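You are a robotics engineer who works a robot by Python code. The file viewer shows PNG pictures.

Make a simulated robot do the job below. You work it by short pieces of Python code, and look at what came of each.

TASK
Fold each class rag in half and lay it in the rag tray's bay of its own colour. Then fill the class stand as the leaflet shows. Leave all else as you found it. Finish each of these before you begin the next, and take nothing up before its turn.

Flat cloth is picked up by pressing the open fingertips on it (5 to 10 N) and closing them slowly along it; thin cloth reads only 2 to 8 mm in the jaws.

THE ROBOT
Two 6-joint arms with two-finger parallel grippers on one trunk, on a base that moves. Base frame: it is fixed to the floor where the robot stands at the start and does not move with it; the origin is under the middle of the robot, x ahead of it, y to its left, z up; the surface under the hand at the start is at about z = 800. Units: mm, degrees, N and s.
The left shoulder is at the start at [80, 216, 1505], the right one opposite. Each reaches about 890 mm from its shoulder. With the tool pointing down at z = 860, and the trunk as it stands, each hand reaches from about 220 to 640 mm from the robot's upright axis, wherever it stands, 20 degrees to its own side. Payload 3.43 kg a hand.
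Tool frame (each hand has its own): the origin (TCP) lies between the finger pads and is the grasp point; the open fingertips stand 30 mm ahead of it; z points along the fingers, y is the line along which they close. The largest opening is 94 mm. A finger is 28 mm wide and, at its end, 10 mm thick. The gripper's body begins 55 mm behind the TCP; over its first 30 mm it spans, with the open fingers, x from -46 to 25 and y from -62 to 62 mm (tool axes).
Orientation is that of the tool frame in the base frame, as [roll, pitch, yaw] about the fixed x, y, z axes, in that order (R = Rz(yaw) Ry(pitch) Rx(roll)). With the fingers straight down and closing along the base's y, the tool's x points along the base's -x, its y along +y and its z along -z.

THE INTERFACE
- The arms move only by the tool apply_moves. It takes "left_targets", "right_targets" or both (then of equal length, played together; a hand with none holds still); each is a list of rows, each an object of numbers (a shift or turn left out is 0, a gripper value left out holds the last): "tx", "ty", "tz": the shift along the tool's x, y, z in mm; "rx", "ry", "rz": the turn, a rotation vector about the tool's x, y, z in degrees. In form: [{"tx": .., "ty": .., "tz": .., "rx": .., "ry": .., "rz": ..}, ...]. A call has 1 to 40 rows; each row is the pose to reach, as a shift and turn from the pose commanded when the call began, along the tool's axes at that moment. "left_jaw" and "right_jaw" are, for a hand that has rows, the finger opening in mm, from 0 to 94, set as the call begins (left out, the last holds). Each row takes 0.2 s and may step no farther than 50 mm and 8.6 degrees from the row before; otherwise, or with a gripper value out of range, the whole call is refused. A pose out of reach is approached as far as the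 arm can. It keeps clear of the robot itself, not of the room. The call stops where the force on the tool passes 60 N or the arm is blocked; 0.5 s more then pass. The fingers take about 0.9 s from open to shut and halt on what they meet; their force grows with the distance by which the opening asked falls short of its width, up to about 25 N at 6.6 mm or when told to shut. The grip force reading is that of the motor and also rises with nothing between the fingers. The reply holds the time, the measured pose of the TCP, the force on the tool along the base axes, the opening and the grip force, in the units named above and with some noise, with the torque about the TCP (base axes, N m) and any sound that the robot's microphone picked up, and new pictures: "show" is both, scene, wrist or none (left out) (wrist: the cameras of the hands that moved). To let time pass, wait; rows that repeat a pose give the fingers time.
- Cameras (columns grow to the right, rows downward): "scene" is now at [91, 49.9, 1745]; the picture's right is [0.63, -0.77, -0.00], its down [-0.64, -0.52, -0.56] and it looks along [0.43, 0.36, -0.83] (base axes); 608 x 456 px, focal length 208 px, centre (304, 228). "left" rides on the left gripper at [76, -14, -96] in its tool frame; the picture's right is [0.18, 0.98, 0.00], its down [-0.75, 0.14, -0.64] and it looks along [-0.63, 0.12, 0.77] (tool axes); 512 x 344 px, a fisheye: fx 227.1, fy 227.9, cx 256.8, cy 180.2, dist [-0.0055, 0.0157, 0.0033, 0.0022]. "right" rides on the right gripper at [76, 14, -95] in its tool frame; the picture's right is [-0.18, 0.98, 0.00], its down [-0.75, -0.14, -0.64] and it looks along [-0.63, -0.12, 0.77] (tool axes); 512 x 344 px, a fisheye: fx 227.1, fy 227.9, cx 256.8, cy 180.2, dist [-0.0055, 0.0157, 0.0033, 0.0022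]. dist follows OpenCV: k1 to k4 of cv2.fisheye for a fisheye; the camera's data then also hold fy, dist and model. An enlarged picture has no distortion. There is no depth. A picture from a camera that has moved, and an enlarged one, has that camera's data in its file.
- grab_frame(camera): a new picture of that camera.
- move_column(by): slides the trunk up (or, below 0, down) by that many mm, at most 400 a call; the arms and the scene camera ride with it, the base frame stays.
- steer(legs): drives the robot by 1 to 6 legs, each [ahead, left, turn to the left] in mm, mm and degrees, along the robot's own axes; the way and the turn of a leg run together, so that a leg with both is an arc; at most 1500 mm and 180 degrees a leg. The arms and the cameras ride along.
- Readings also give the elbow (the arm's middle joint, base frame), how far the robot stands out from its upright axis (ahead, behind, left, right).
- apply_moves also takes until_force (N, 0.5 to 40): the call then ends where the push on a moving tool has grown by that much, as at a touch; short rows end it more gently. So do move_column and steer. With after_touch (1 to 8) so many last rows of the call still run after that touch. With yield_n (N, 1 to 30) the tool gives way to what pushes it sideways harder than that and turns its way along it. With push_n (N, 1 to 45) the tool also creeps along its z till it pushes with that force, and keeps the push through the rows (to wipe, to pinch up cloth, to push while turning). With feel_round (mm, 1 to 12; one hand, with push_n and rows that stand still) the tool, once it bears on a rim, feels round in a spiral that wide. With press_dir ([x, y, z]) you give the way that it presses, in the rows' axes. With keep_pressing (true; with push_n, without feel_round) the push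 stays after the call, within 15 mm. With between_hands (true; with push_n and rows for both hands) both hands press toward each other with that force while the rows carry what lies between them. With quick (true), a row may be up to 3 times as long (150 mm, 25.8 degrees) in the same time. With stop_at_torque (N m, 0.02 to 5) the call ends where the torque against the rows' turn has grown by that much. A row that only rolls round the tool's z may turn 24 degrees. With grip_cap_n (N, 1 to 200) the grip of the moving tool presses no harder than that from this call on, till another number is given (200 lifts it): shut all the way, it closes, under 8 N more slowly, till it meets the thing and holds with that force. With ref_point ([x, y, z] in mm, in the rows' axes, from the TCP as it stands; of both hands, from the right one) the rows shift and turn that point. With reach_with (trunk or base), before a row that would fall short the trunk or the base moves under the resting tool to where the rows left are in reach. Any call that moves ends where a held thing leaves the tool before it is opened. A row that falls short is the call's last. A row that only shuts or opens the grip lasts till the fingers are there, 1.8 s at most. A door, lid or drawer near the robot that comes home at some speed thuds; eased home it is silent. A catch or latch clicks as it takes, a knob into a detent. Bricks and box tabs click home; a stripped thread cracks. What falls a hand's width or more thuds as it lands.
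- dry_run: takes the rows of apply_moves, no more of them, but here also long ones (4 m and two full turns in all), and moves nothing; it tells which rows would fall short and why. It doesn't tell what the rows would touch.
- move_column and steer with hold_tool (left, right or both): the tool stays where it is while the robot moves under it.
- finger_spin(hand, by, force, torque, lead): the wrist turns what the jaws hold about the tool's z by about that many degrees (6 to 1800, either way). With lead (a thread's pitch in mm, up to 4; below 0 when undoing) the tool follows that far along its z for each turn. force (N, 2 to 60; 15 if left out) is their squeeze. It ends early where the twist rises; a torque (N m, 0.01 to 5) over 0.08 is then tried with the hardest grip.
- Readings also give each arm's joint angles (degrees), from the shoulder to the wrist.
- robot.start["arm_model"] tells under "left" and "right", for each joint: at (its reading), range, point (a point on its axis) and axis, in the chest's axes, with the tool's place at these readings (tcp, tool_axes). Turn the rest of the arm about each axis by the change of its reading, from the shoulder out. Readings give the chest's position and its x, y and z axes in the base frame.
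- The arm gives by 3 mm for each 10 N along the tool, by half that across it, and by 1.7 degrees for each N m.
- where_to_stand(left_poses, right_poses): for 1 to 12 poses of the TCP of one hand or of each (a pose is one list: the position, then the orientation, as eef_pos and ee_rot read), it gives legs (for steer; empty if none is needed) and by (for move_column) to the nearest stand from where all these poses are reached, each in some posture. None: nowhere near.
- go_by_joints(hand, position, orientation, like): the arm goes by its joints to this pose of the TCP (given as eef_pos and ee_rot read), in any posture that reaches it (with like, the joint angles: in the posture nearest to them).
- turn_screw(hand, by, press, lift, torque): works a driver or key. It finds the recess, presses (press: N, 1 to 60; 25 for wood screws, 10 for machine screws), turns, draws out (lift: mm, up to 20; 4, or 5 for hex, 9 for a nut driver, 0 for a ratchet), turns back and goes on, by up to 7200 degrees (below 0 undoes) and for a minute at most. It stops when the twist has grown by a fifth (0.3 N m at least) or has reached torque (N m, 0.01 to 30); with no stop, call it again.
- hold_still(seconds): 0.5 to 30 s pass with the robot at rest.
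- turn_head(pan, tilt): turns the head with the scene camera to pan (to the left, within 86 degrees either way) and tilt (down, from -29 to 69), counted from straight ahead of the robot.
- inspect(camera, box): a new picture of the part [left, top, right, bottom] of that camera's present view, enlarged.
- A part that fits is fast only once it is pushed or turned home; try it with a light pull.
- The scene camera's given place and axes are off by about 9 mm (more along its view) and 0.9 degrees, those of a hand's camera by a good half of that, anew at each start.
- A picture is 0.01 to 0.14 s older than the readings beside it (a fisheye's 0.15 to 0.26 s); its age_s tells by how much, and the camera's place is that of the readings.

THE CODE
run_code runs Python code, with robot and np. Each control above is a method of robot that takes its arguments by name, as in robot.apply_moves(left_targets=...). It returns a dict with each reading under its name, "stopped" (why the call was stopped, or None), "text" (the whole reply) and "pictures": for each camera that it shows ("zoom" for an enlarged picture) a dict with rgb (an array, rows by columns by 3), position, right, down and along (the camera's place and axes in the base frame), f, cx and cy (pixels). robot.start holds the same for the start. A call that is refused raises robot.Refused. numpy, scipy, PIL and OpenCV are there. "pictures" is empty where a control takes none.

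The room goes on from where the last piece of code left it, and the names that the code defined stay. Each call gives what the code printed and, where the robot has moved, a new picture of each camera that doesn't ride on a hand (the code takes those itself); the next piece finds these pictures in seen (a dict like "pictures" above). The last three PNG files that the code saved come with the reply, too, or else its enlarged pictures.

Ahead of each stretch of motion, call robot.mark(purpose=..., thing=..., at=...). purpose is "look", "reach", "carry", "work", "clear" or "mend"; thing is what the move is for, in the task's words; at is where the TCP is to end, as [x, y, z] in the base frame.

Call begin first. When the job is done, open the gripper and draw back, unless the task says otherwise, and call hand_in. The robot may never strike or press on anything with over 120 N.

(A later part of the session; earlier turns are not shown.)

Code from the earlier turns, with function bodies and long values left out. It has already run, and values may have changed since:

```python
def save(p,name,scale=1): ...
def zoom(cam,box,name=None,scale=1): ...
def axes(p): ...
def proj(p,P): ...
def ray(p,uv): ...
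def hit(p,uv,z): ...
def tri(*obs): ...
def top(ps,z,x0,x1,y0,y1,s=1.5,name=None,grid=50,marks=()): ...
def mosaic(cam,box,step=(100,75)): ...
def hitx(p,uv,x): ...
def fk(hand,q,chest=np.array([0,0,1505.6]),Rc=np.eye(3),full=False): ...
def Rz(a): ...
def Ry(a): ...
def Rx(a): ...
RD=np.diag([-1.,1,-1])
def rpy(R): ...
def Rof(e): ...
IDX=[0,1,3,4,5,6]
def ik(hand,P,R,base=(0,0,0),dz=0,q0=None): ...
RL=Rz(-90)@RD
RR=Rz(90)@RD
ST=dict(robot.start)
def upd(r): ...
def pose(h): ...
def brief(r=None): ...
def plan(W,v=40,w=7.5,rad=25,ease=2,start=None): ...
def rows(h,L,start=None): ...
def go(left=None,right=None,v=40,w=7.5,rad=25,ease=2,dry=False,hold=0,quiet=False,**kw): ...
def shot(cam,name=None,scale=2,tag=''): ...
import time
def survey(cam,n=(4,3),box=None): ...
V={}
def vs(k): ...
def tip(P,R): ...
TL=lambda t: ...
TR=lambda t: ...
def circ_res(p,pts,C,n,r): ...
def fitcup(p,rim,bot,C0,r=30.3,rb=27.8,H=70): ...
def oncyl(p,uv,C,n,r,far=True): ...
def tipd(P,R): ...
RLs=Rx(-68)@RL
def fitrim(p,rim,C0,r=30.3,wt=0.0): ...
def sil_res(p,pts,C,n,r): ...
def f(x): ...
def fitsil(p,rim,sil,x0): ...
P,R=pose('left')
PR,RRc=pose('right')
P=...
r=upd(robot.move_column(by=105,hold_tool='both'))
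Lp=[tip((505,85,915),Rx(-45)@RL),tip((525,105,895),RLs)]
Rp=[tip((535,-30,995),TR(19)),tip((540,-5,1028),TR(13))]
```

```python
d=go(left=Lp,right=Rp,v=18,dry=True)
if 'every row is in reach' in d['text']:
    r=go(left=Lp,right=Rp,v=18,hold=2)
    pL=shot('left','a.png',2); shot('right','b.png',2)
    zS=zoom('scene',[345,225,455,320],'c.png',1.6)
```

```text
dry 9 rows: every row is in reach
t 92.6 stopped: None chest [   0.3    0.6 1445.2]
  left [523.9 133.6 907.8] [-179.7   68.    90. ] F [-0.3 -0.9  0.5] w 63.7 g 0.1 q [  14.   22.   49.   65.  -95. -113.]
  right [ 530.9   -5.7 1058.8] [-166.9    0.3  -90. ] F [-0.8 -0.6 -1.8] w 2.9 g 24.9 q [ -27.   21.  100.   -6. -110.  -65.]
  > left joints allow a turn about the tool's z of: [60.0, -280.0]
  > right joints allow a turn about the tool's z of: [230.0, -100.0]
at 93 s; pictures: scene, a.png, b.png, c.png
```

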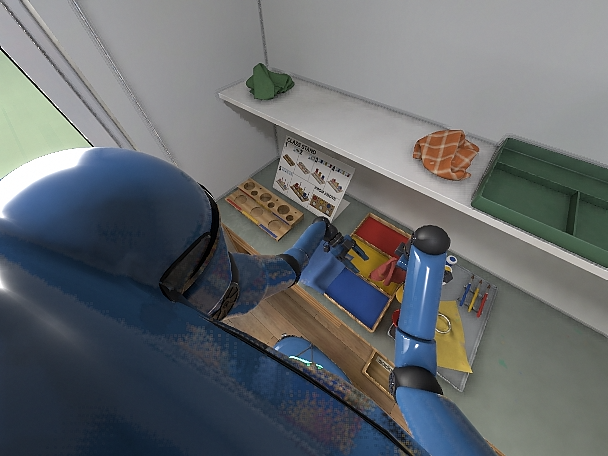

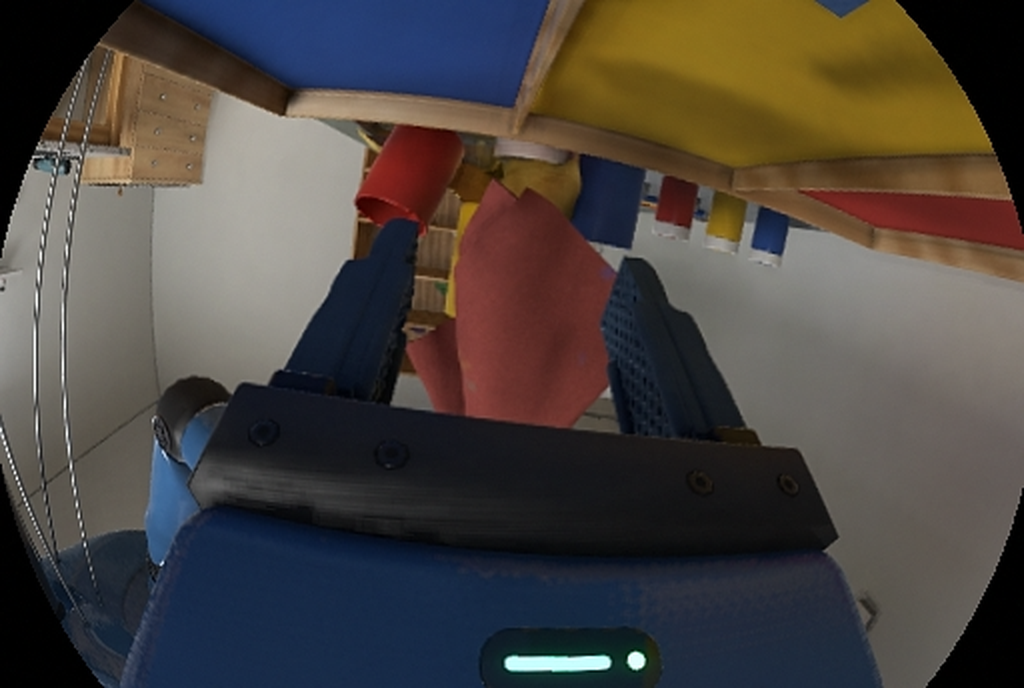

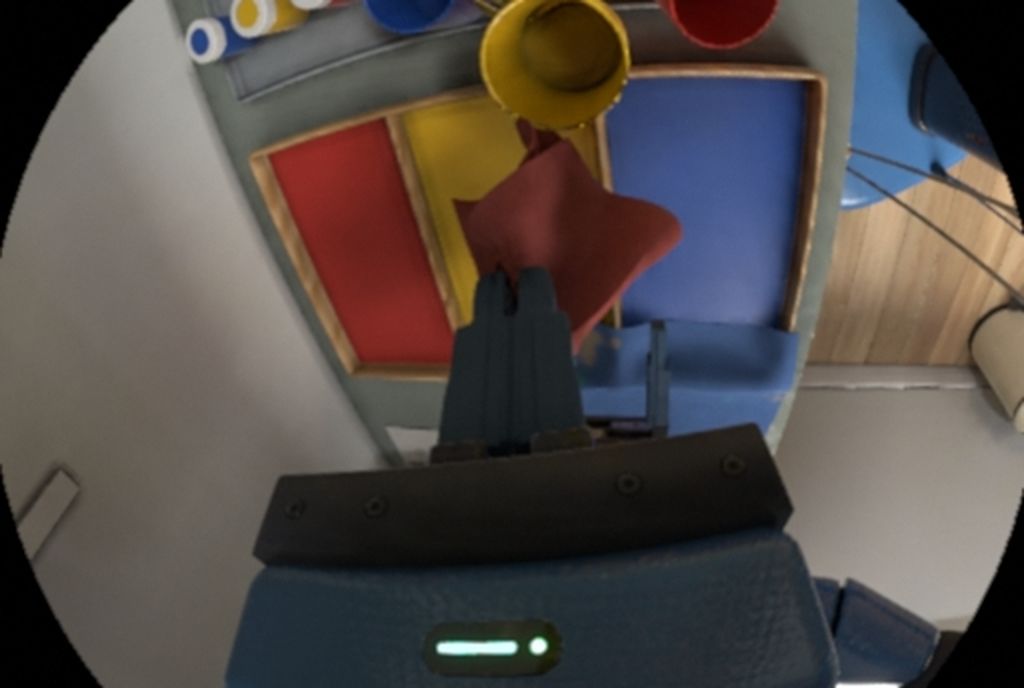

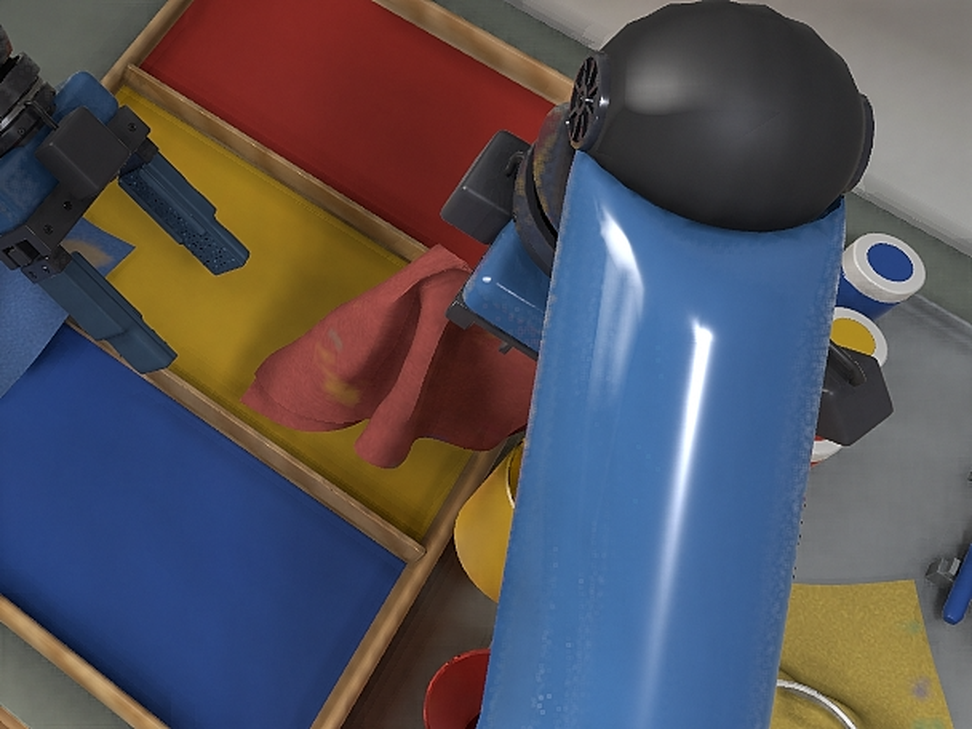

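```python
zR=zoom('right',[200,0,360,120],'a.png',2)
zL=zoom('left',[160,45,330,175],'b.png',2)
zS=zoom('scene',[375,270,505,400],'c.png',1.8)
```

```text
at 94 s; pictures: a.png, b.png, c.png
```

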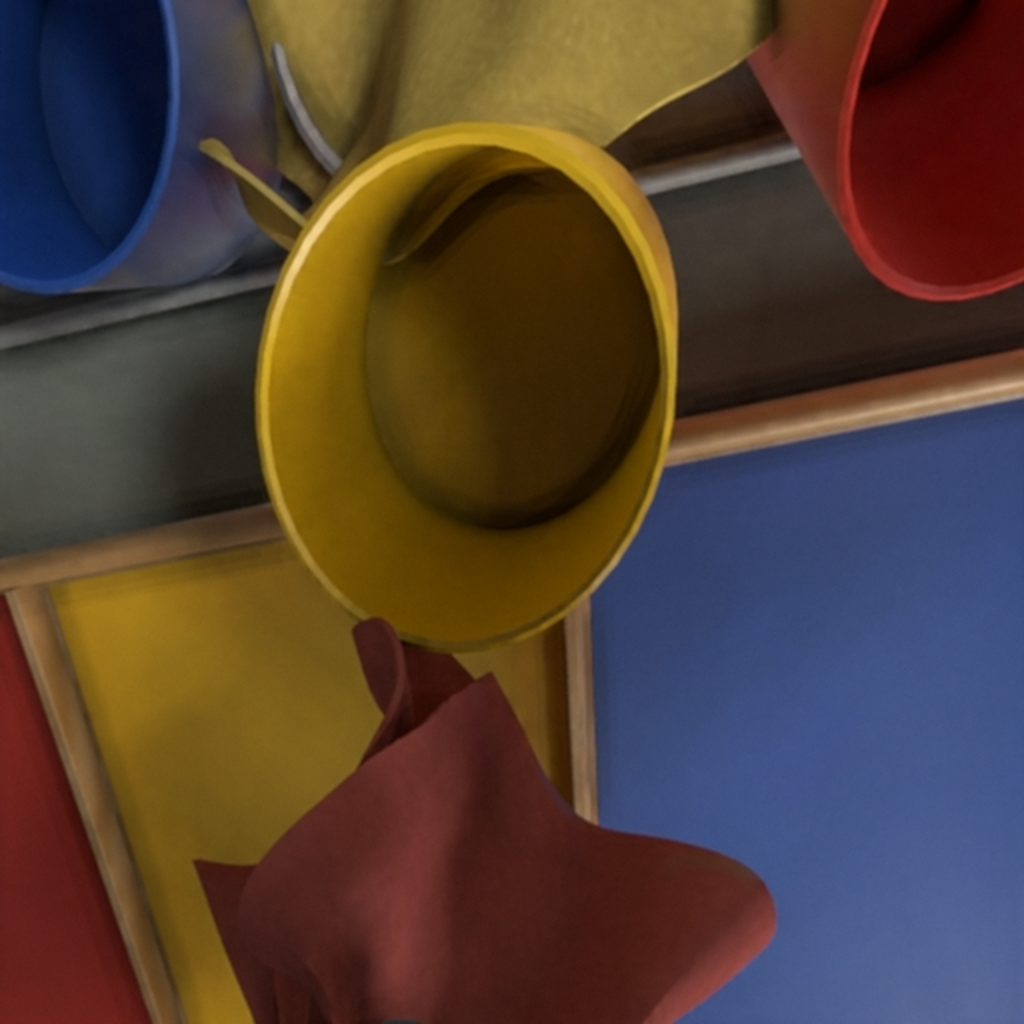

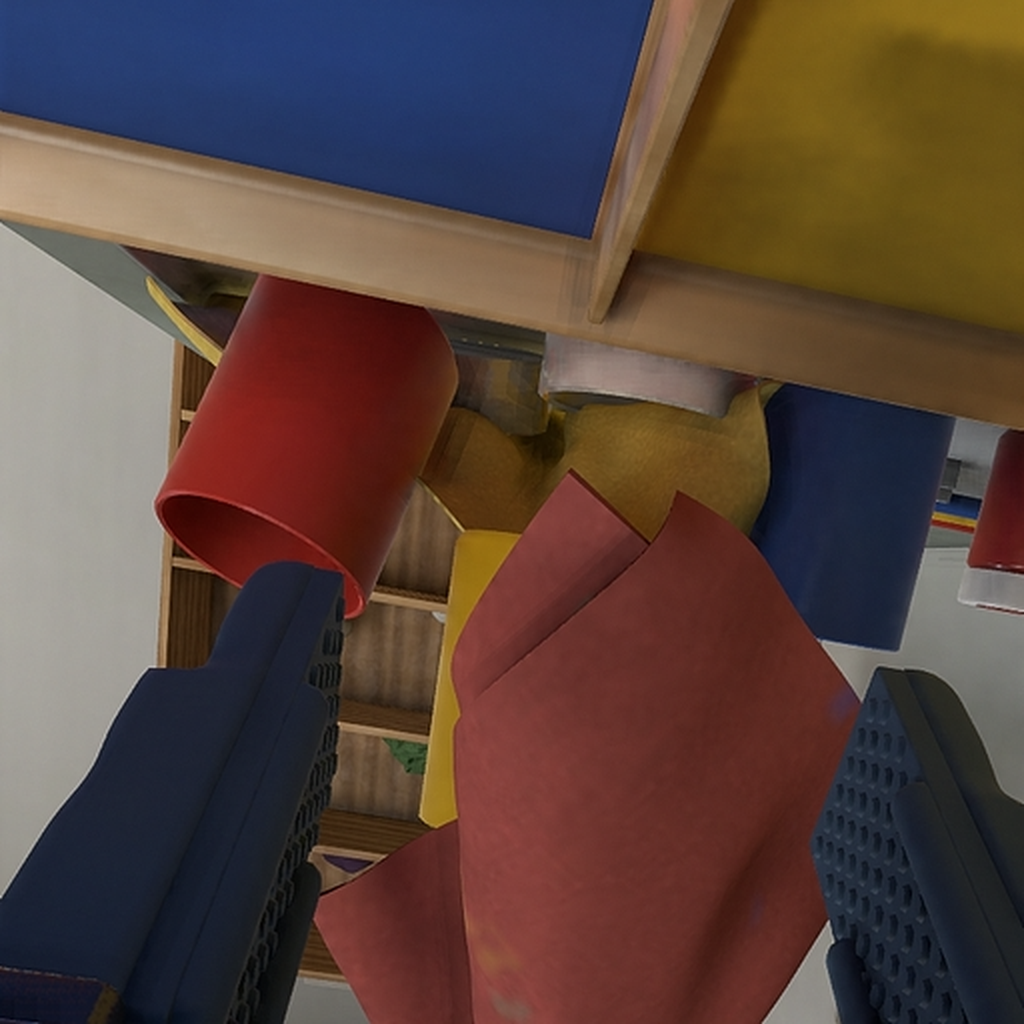

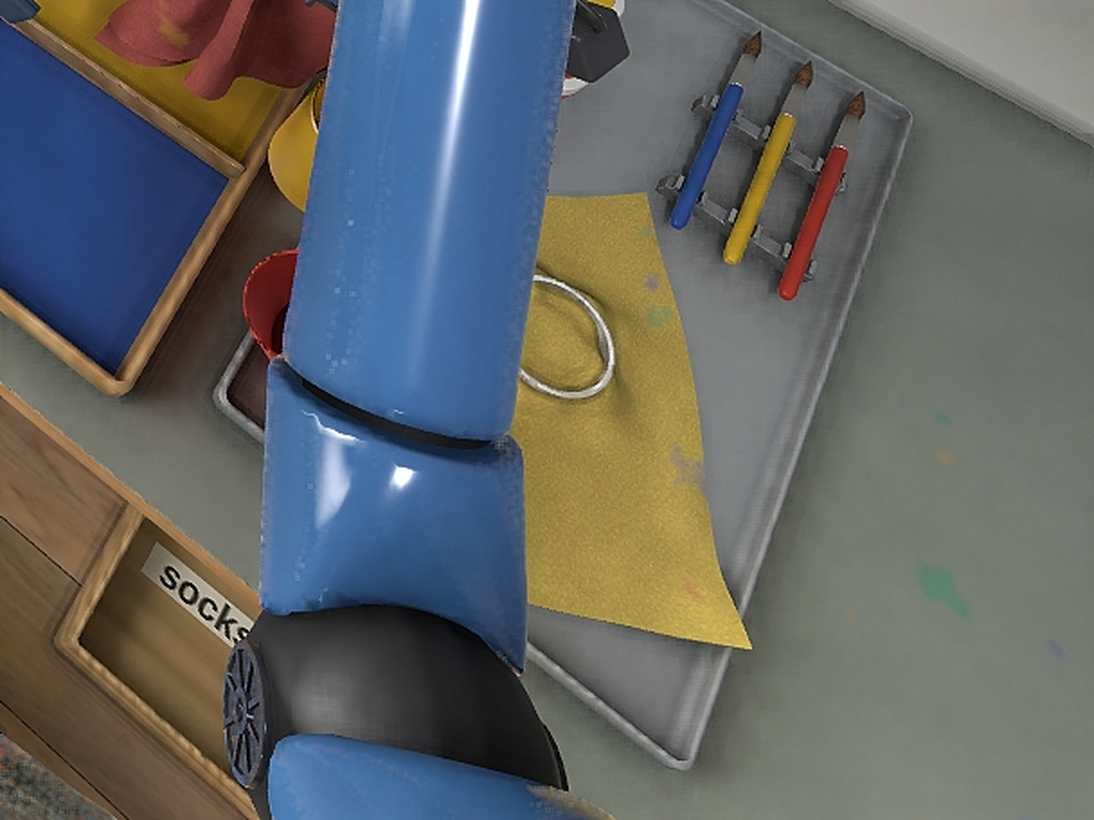

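```python
yr=np.array([(255,400),(268,315),(305,220),(365,160),(430,128),(490,123),(560,140),(620,185),(660,250),(677,340),(675,430),(655,505),(610,575),(550,625),(470,652),(410,643),(340,600),(290,545),(265,475)])/2
yb=np.array([(366,350),(375,420),(410,485),(460,520),(510,529),(570,510),(625,450),(655,385),(380,280)])/2
print('yellow',fitcup(zR,yr,yb,[540,-100,950]))
pR=shot('right'); V['R7']=survey('right',(5,2))
top(vs('R7'),825,380,700,-220,60,3,'a.png',grid=20)
V['S7']=survey('scene',(3,3),[370,250,520,400])
top(vs('S7'),825,340,740,-440,-40,2.4,'b.png',grid=20)
zL2=zoom('left',[215,50,315,125],'c.png',2)
print(pR['position'],zL2['position'])
```

```text
yellow (array([ 482.7, -109.5, 1146.1]), array([-8.9, -6.7]), np.float64(3.8588906670767074))
[ 495.9  -82.4 1148.1] [510.  252.  874.2]
at 94 s; pictures: a.png, b.png, c.png
```

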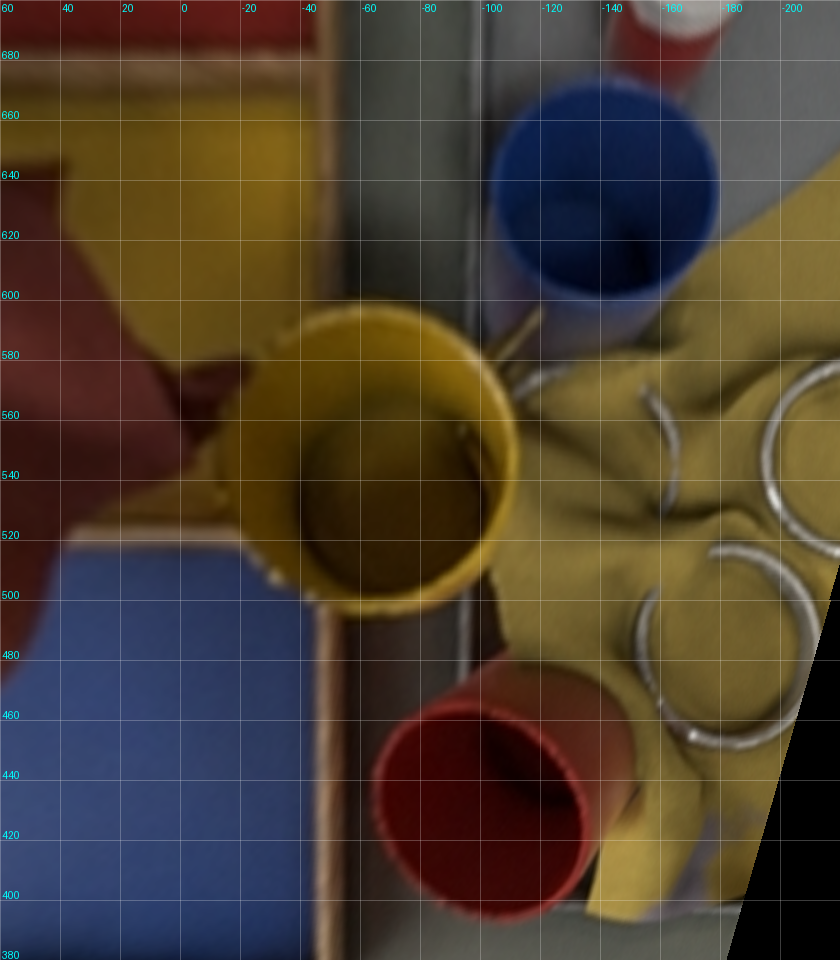

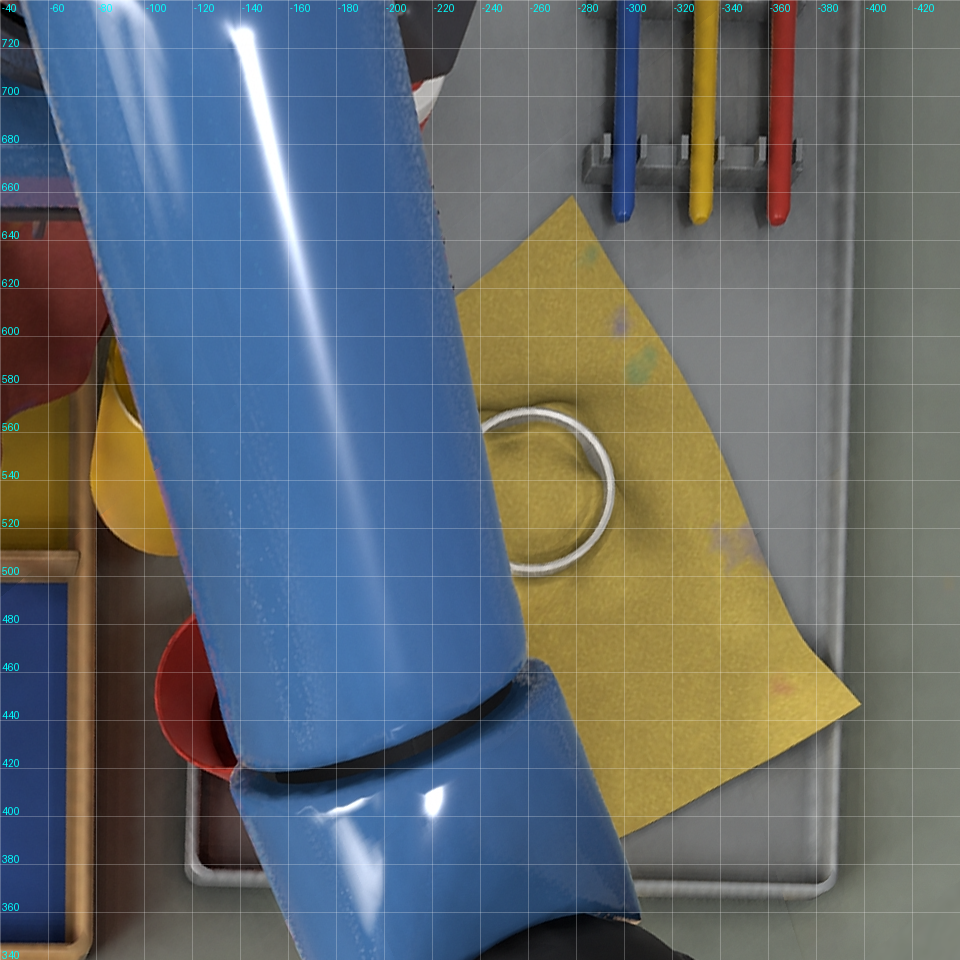

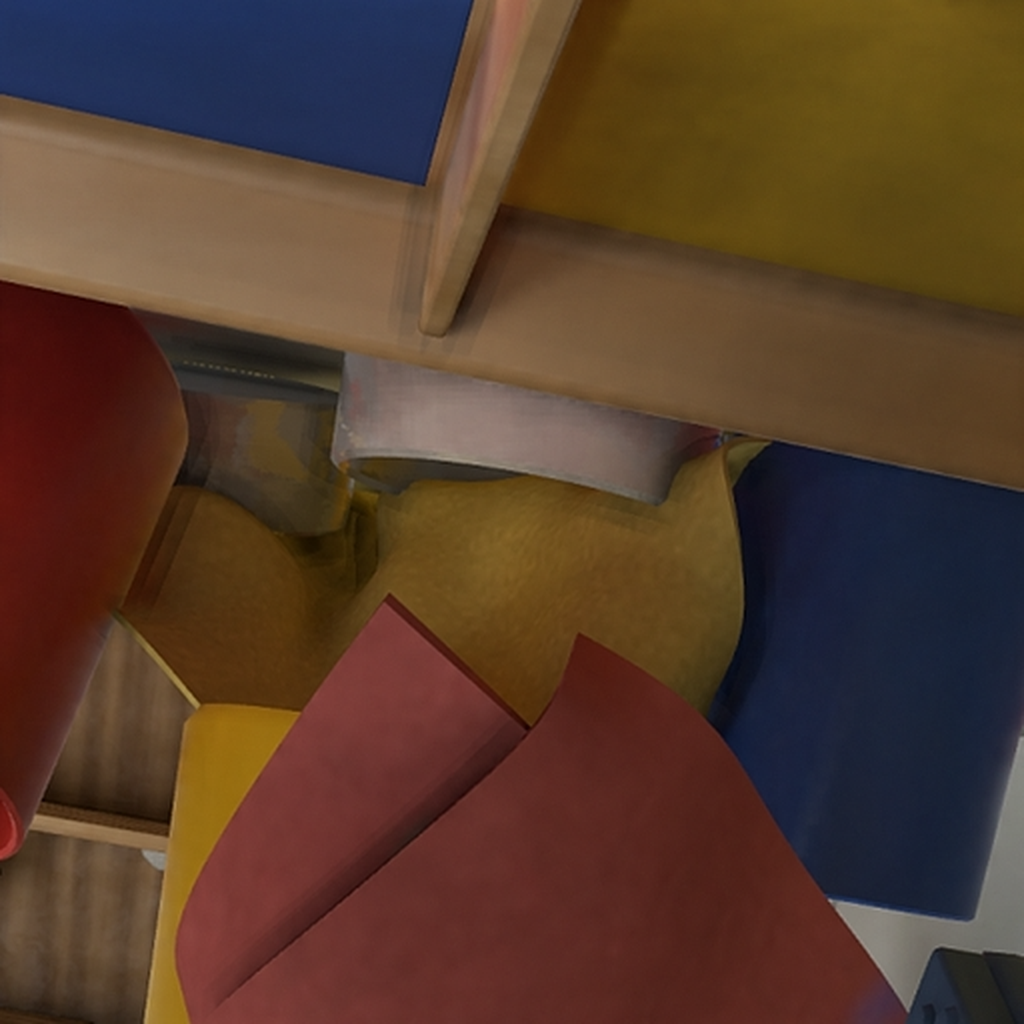

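```python
def boxpts(x,y,z,s=9):
    g=[np.linspace(a,b,max(2,int(abs(b-a)/s)+1)) for a,b in (x,y,z)]
    G=np.stack(np.meshgrid(*g,indexing='ij'),-1).reshape(-1,3)
    m=np.zeros(len(G),bool)
    for i,(a,b) in enumerate((x,y,z)): m|=(G[:,i]==a)|(G[:,i]==b)
    return G[m]
def handpts(h,w,fingers=True):
    cy=-14 if h=='left' else 14
    o=[boxpts((-24,24),(-62,62),(-85,-55)),boxpts((-26,26),(-52,52),(-122,-85)),boxpts((-50,-22),(-20,20),(-112,-62)),
       boxpts((60,94),(cy-17,cy+17),(-114,-80)),boxpts((30,70),(cy-8,cy+8),(-135,-108))]
    a=np.linspace(0,2*np.pi,16,endpoint=False)
    for z,r_ in ((-125,39),(-140,39),(-160,38),(-180,42),(-205,50),(-235,40),(-253,10)): o.append(np.c_[r_*np.cos(a),r_*np.sin(a),np.full(16,z)])
    if fingers:
        for s in(-1,1):
            o+=[boxpts((-14,14),tuple(sorted((s*w/2,s*(w/2+10)))),(8,30),6),boxpts((-15,15),tuple(sorted((s*w/2,s*(w/2+18)))),(-55,8),7)]
    return np.vstack(o)
def wpts(h,P,R,w,fingers=True): return handpts(h,w,fingers)@R.T+P
def d_cyl(X,c,r,z0,z1):
    a=np.hypot(X[:,0]-c[0],X[:,1]-c[1])-r; b=np.maximum(z0-X[:,2],X[:,2]-z1)
    return (np.hypot(np.maximum(a,0),np.maximum(b,0))+np.minimum(np.maximum(a,b),0)).min()
def d_box(X,lo,hi):
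    q=np.maximum(np.array(lo)-X,X-np.array(hi)); return (np.linalg.norm(np.maximum(q,0),axis=1)+np.minimum(q.max(1),0)).min()
def seg(a,b,n=12): return np.linspace(a,b,n)
def d_seg(X,a,b,r):
    ab=b-a;t=np.clip((X-a)@ab/(ab@ab),0,1); return (np.linalg.norm(X-a-t[:,None]*ab,axis=1)).min()-r
from scipy.spatial import cKDTree
def d_arms(Lh,Lp,Rh,Rp):
    d=[cKDTree(Lh).query(Rh)[0].min()]
    for A,Bp,Bh in((Lp,Rp,Rh),(Rp,Lp,Lh)):
        for (i,j,r_) in((1,3,58),(3,5,48)):
            d.append(d_seg(Bh,A[i],A[j],r_))
            for (k,l,r2) in((1,3,58),(3,5,48)): d.append(d_seg(seg(Bp[k],Bp[l]),A[i],A[j],r_+r2))
    return min(d)
dz=ST['chest position'][2]-1505.6
aR=tip((540,-60,1020),TR(13)); qR,eR,pR_=ik('right',*aR,dz=dz); Rh=wpts('right',*aR,3)
print(ST['right_elbow'],pR_[3],eR)
res=[]
for az in(-20,-35,-50,-65):
  for t in(20,30,40,50):
    for roll in(0,90,180,-90):
        R=Rz(az)@Ry(-t)@Rz(roll)@RD; ok=True;m=[]
        for P in((546,-226,812),(505,-305,812)):
            a=tip(P,R); q,e,pts=ik('left',*a,dz=dz)
            X=wpts('left',*a,0); Xb=wpts('left',*a,0,False)
            m.append((e,d_arms(X,pts,Rh,pR_),min(d_cyl(X,(527,-126),40,850,960),d_cyl(X,(445,-120),40,800,890),d_cyl(X,(612,-131),31,800,885),d_box(X,(470,-110,820),(600,-20,1030))),Xb[:,2].min()-832))
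        m=np.array(m); res.append((az,t,roll,m[:,0].max(),m[:,1].min(),m[:,2].min(),m[:,3].min()))
res.sort(key=lambda r_:r_[3]-min(r_[4:]))
for x in res[:14]: print(np.array(x))
```

```text
[228.1, -137.5, 1121.5] [ 217.3 -163.2 1112.1] 2.8007899334158243e-13
[-50.   50.    0.    5.1  -4.4 -36.2 -21.3]
[-50.   50.  180.    5.1  -4.4 -36.2   0.8]
[-50.   40.  -90.    6.7 -30.  -35.5   5.3]
[-35.   50.  180.   11.4 -24.2 -31.    0.8]
[-35.   50.    0.   11.4 -24.3 -31.  -21.3]
[-35.   50.  -90.   11.4 -24.2 -31.6 -12.9]
[-35.   50.   90.   11.6 -21.3 -31.6 -12.9]
[-50.   40.    0.    6.7 -30.  -37.5   3.8]
[-50.   40.   90.    6.7 -30.  -37.5   5.3]
[-50.   50.   90.    5.1  -4.4 -39.4 -12.9]
[-50.   40.  180.    8.2 -35.7 -37.5  18.3]
[-65.   40.    0.   11.  -17.5 -38.2   3.8]
[-65.   40.  180.   11.  -17.5 -38.2  18.3]
[-50.   50.  -90.    5.1  -4.4 -44.2 -12.9]
at 94 s; pictures: none, as the robot has not moved
```

```python
def d_tray(X): # rag tray rims as one slab with open bays ignored
    return d_box(X,(350,-54,800),(853,245,826))
res=[]
for phi in(30,35,40,45,50):
  for roll in(-90,-60,-45,0,45,60,90):
    for t in(0,10):
        R=Ry(-t)@Rx(-phi)@Rz(roll)@RL; m=[]
        for ty in(-90,-140,-185):
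            a=tip((545,ty,817),R); q,e,pts=ik('left',*a,dz=dz)
            aR=tip((535,ty-60,1032),TR(18)); qR,eR,pR_=ik('right',*aR,dz=dz); Rh=wpts('right',*aR,3)
            X=wpts('left',*a,0)
            hang=min(d_seg(X,np.array([535,ty-45,875.]),np.array([525,ty-80,925.]),36),99)
            m.append((e+eR,d_arms(X,pts,Rh,pR_),hang,d_cyl(X,(452,-128),32,800,886),d_cyl(X,(612,-131),31,800,885),d_tray(X),q[6]))
        m=np.array(m); res.append((phi,roll,t,m[:,0].max(),*m[:,1:6].min(0),m[:,6].min()))
res.sort(key=lambda r_:r_[3]-min(r_[4:9]))
print('phi roll t err arms hang red blue tray q6')
for x in res[:12]: print(np.array(x))
```

```text
phi roll t err arms hang red blue tray q6
[30.  90.  10.   0.  94.2 14.4  7.   9.3  7.3 10.4]
[  30.   -60.    10.     0.    89.     9.5    4.    18.6    5.  -139.6]
[  30.   -90.     0.     6.1   94.    14.    11.5   11.8    9.3 -170.3]
[ 35.   90.   10.    0.  102.4  16.6   1.7   3.9   4.9   4.2]
[  35.   -60.    10.     0.    99.1   11.7    0.3   15.5    2.1 -145.8]
[ 45.  -90.   10.    0.  120.4  20.8  -0.7  10.5   0.9 167.9]
[  45.   -45.    10.     0.   122.    15.6    1.2    7.9   -1.  -147.1]
[  30.   -90.    10.     0.    94.2   14.4   -1.1   21.3    7.3 -169.6]
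[  40.   -45.    10.     0.   112.5   13.4   -1.2   11.1   -0.5 -137.7]
[  30.   -60.     0.     6.1   91.     9.3   14.5    8.9    4.8 -140.3]
[ 30.   45.   10.    0.   97.3   9.1  -2.4  -1.5   4.8 -34.5]
[  35.   -90.     0.     8.5  102.1   16.2   11.2    5.7    6.4 -172. ]
at 94 s; pictures: none, as the robot has not moved
```

```python
robot.mark(purpose='mend',thing='yellow cup caught on the red rag',at=[530,-140,1060])
RP=Ry(-10)@Rx(-30)@Rz(90)@RL
Lp=[tip((535,60,905),Rx(-50)@Rz(35)@RL),tip((542,0,875),RP)]
Rp=[tip((538,-70,1032),TR(16)),tip((535,-140,1032),TR(18))]
d=go(left=Lp,right=Rp,v=9,w=6,dry=True)
if 'every row is in reach' in d['text']:
    r=go(left=Lp,right=Rp,v=9,w=6,left_jaw=0)
    pL=shot('left','a.png',2); pR=shot('right','b.png',2)
    zS=zoom('scene',[365,245,475,345],'c.png',1.6)
```

```text
dry 18 rows: every row is in reach
t 98.1 stopped: None chest [   0.1    0.9 1445.2]
  left [537.5  15.  897.7] [-150.1   10.2  179.9] F [ 0.9  0.  -0.5] w 0.0 g 19.2 q [-13.  13.  78.  28. -76.   7.]
  right [ 527.7 -139.7 1059.4] [-162.1   -0.1  -90.1] F [ 0.5 -1.4 -0.4] w 2.9 g 25.4 q [ -11.   12.  114.   -4. -108.  -80.]
  > left joints allow a turn about the tool's z of: [180.0, -160.0]
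  > right joints allow a turn about the tool's z of: [250.0, -90.0]
at 99 s; pictures: scene, a.png, b.png, c.png
```

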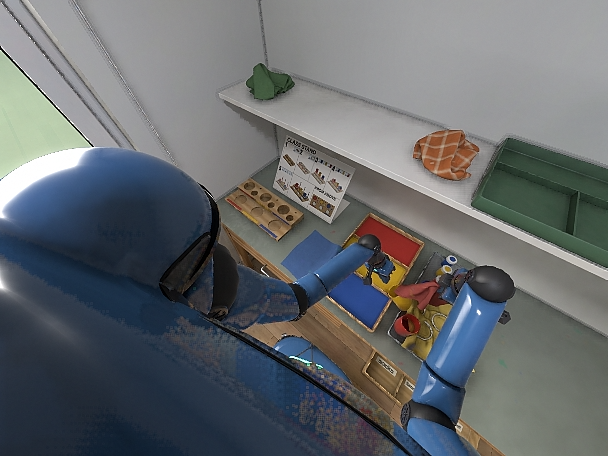

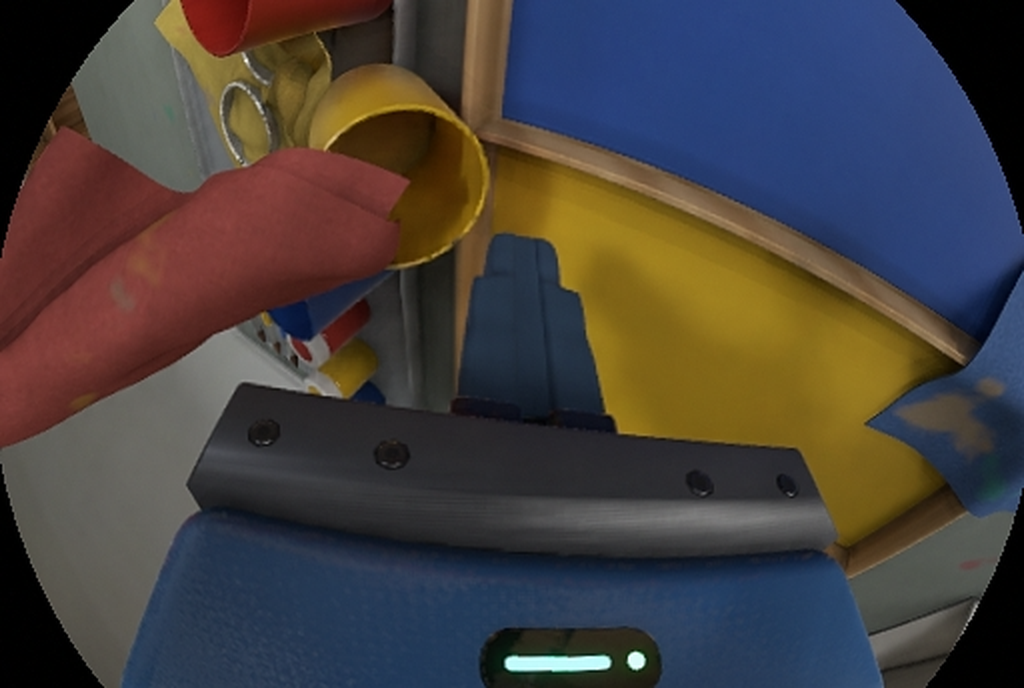

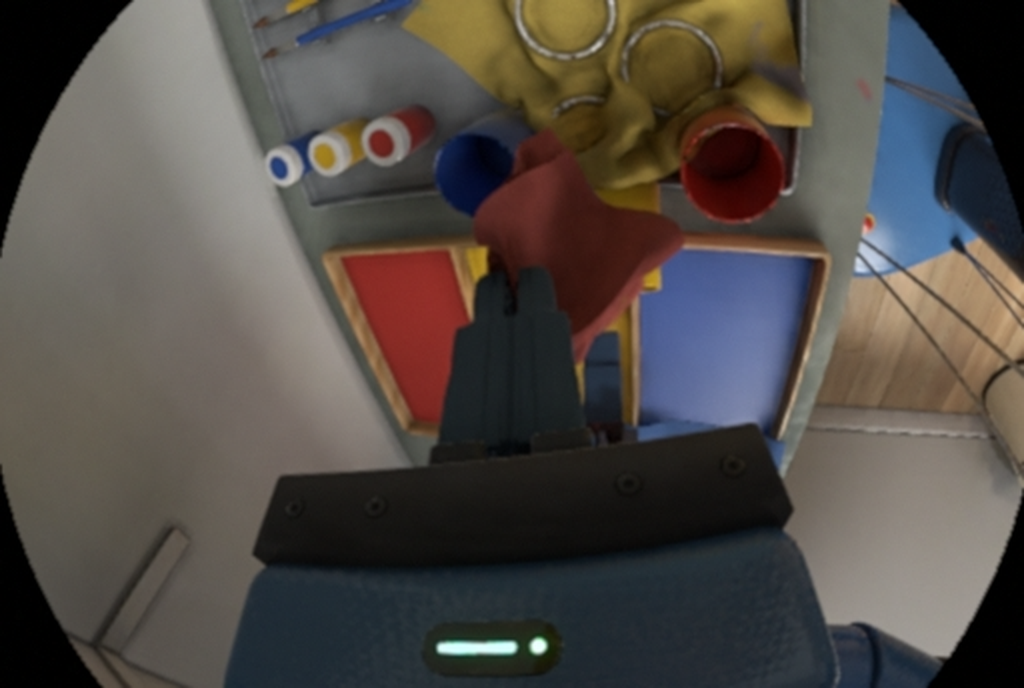

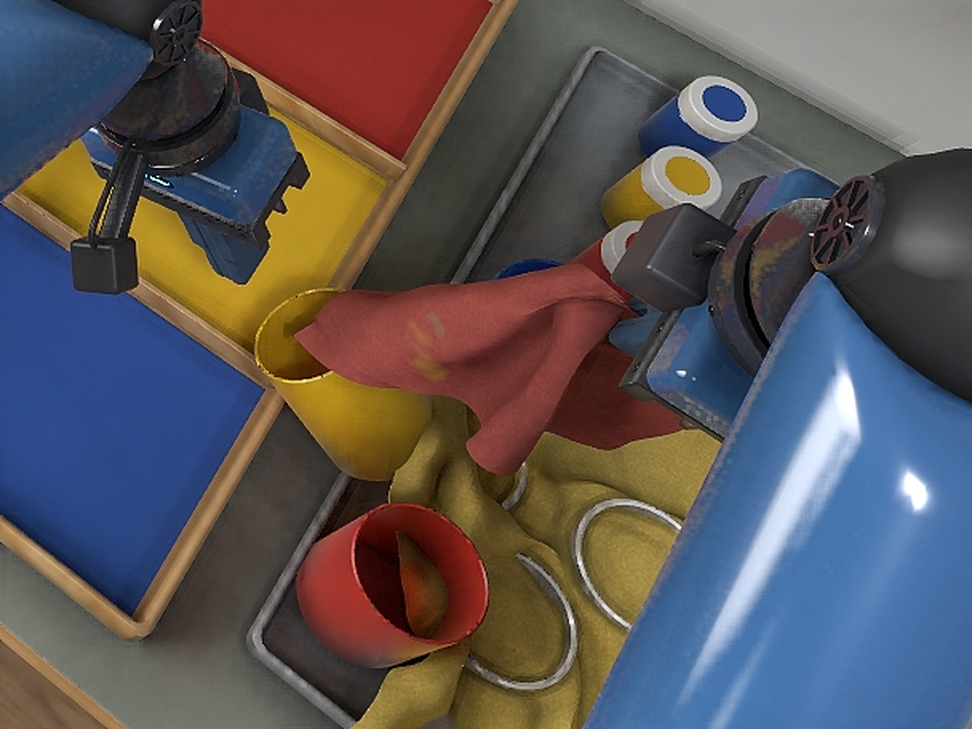

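```python
zL=zoom('left',[120,10,290,160],'a.png',2)
zR=zoom('right',[210,0,420,150],'b.png',2)
zS=zoom('scene',[385,275,445,325],'c.png',1.6)
```

```text
at 99 s; pictures: a.png, b.png, c.png
```

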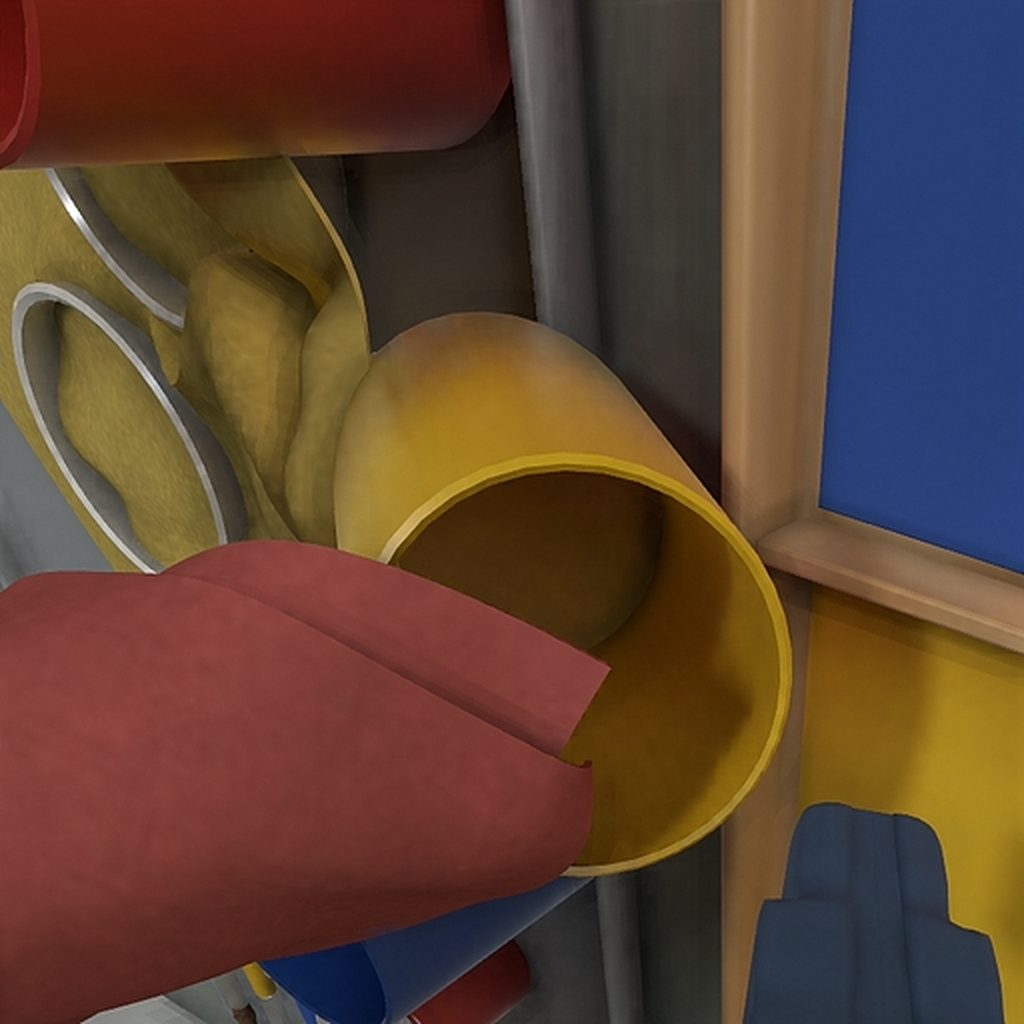

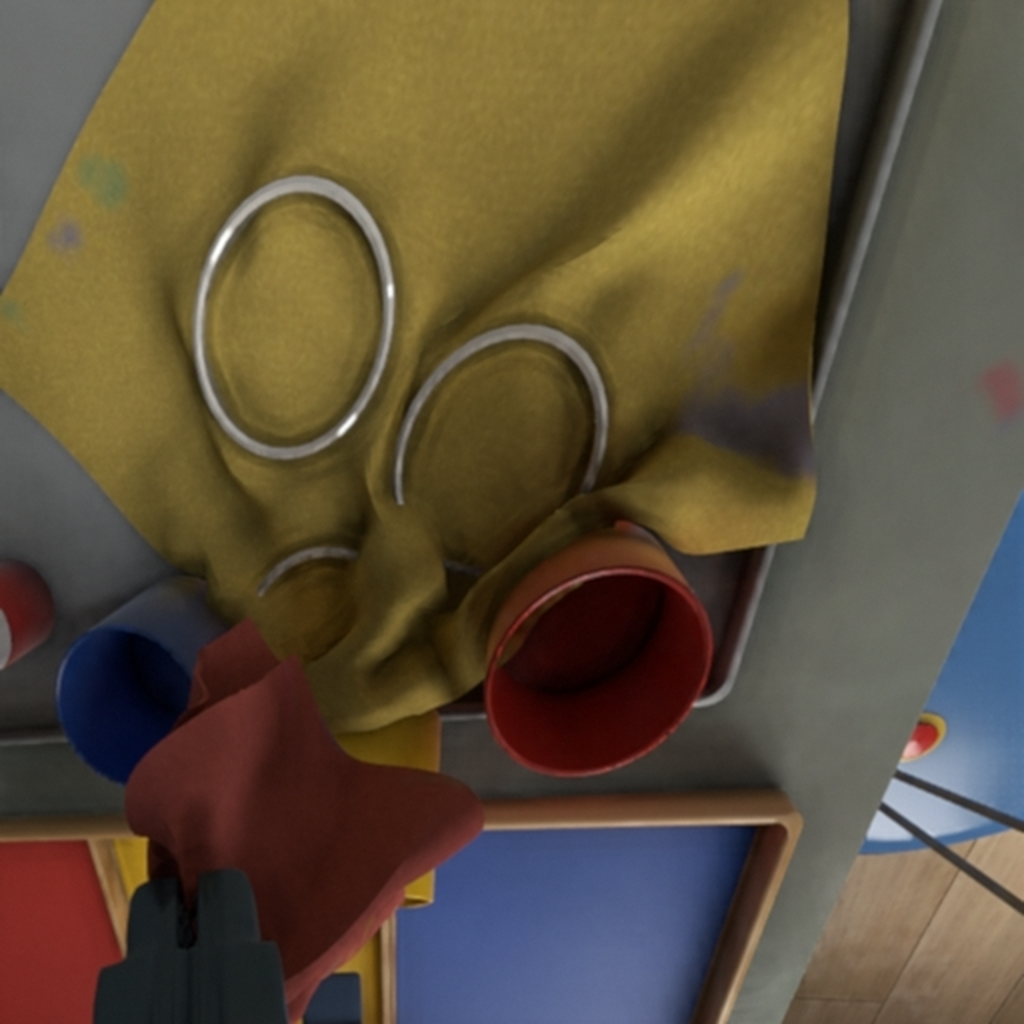

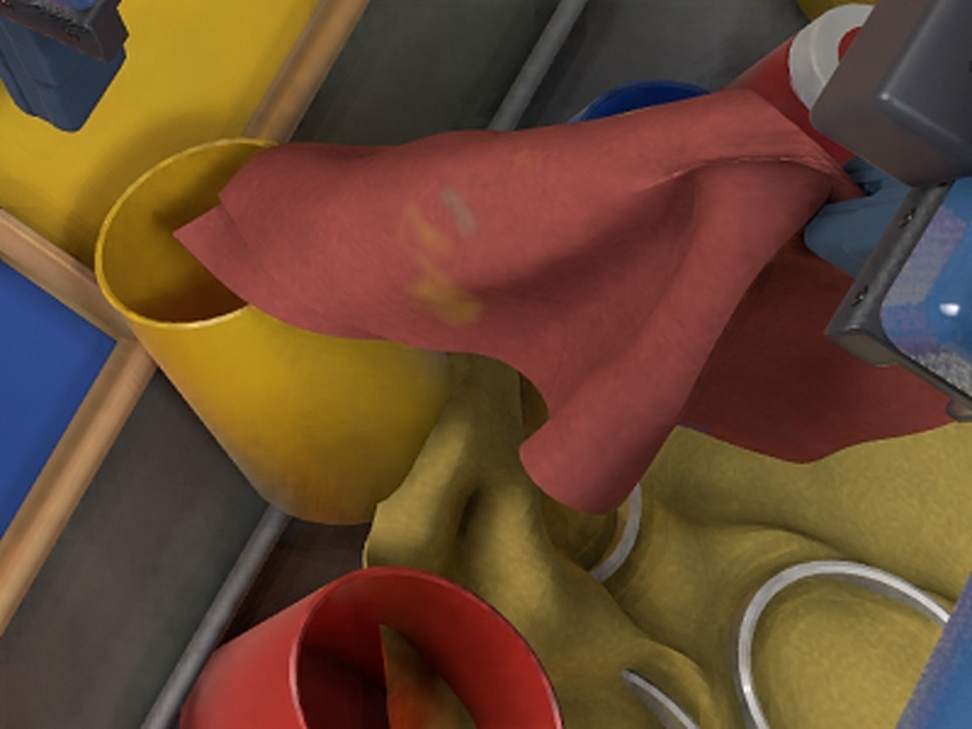

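```python
yr=np.array([(380,558),(430,505),(500,465),(570,453),(640,465),(710,505),(765,570),(790,650),(785,730),(750,795),(690,850),(630,872),(575,876)])/2
sil=np.array([(335,500),(340,440),(620,385),(670,445)])/2
Cy,ny=fitsil(zL,yr,sil,[535,-60,870,.1,.7])
robot.mark(purpose='mend',thing='red class rag',at=[528,-140,1120])
r=upd(robot.move_column(by=60)); brief(r)
zL=zoom('left',[100,10,290,180],'a.png',2)
zS=zoom('scene',[375,255,455,325],'c.png',1.6)
```

```text
rim [519.4 -49.6 871.9] axis [-23.7  63.4  73.6] tilt 42.6 err 3.8 base [537.9 -99.1 814.5]
t 100.0 stopped: None chest [  -0.2   -1.7 1506. ]
  left [538.5  13.2 959. ] [-150.3   10.   180. ] F [ 0.6 -0.5 -0.5] w 0.0 g 19.2 q [-13.  13.  78.  28. -76.   8.]
  right [ 527.4 -140.1 1120.1] [-162.1    0.   -90.1] F [ 0.   0.4 -0.1] w 2.9 g 24.8 q [ -11.   12.  114.   -4. -108.  -80.]
at 101 s; pictures: scene, a.png, c.png
```

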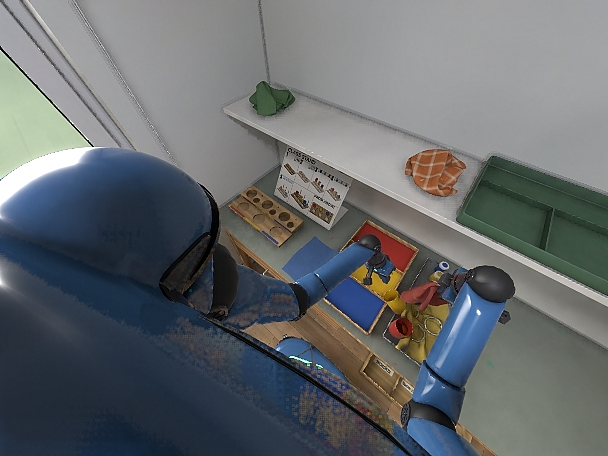

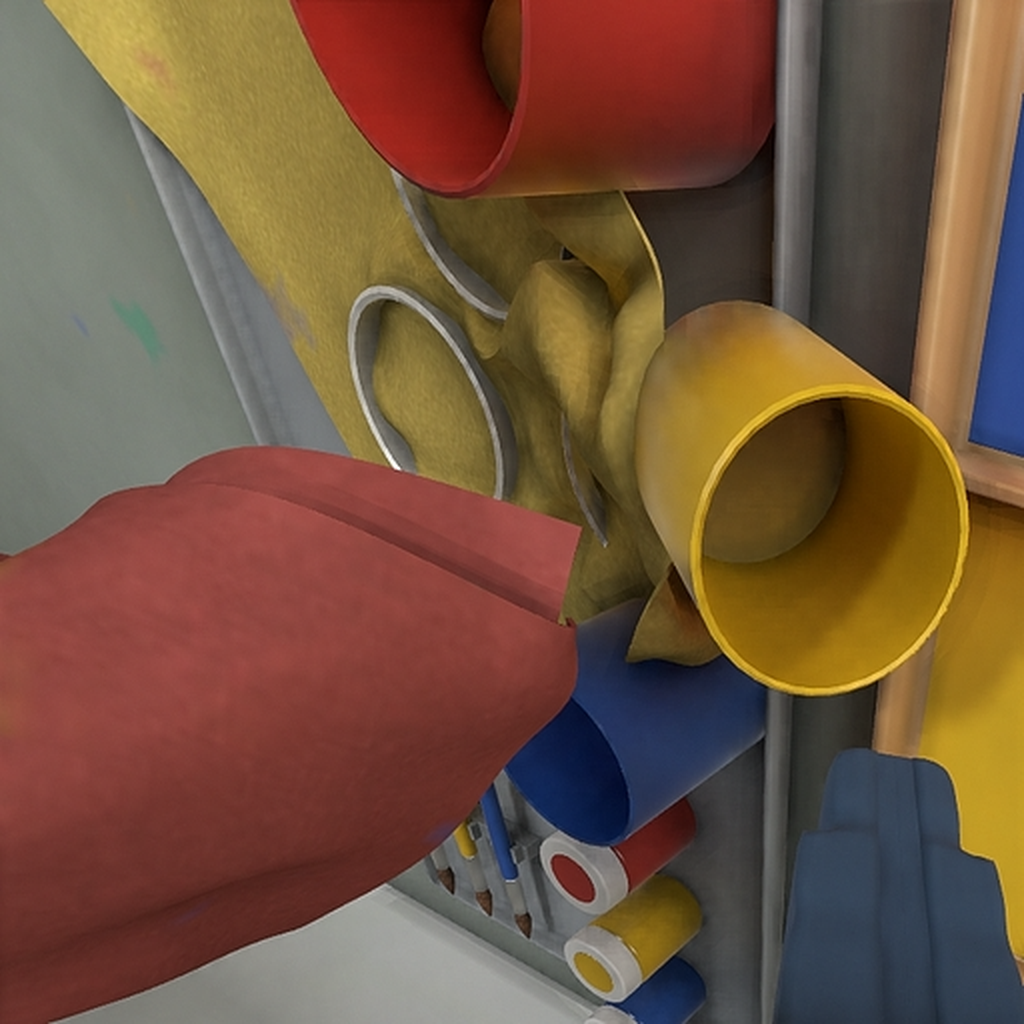

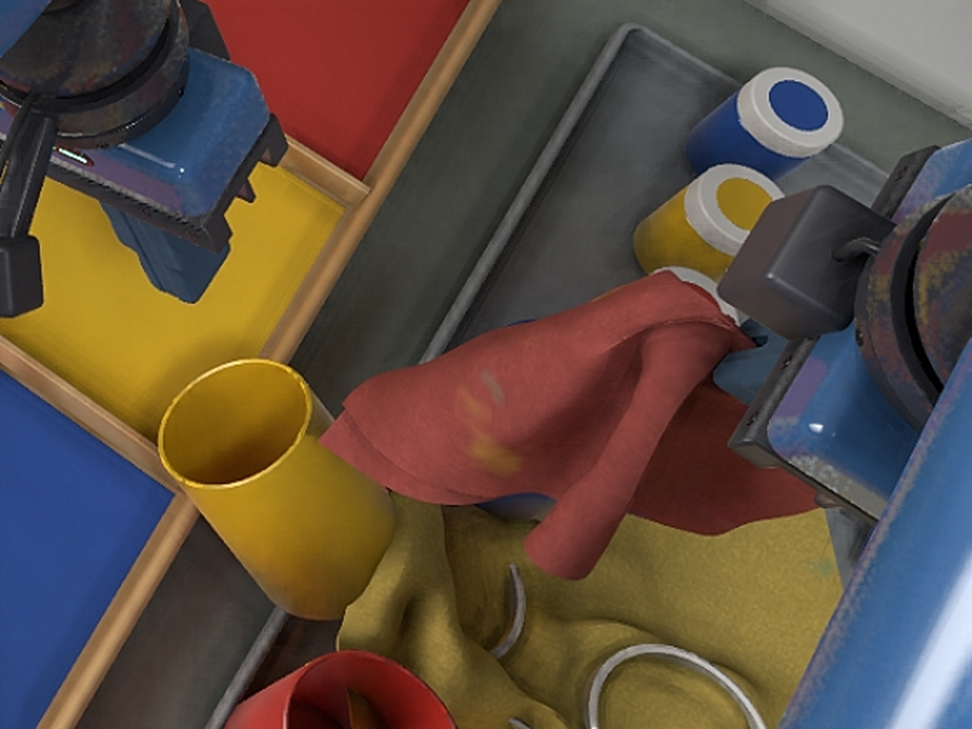

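```python
robot.mark(purpose='mend',thing='red class rag',at=[500,10,1130])
RLh=Rx(-72)@RL
Lp=[tip((530,70,945),Ry(-5)@Rx(-45)@Rz(55)@RL),tip((510,150,945),RLh)]
Rp=[tip((528,-90,1106),Ry(-22)@Rz(25)@RR),tip((510,10,1105),Ry(-20)@Rz(80)@RR)]
d=go(left=Lp,right=Rp,v=20,w=7,dry=True)
if 'every row is in reach' in d['text']:
    r=go(left=Lp,right=Rp,v=20,w=7,left_jaw=64)
    time.sleep(1.5)
    pL=shot('left','a.png',2); pR=shot('right','b.png',2)
    zS=zoom('scene',[335,215,435,300],'c.png',1.6)
```

```text
dry 15 rows: every row is in reach
t 104.3 stopped: None chest [  -0.1   -1.5 1506. ]
  left [510.  179.9 955.2] [179.4  72.1  89.4] F [ 0.2 -0.5 -0.3] w 63.8 g 0.0 q [  20.   26.   36.   64.  -99. -123.]
  right [ 499.2   11.4 1132.2] [-176.6  -19.8  -10.4] F [-0.8  0.9  0.1] w 2.9 g 24.9 q [ -33.   16.  109.  -12. -108. -142.]
  > left joints allow a turn about the tool's z of: [50.0, -290.0]
  > right joints allow a turn about the tool's z of: [310.0, -30.0]
at 107 s; pictures: scene, a.png, b.png, c.png
```

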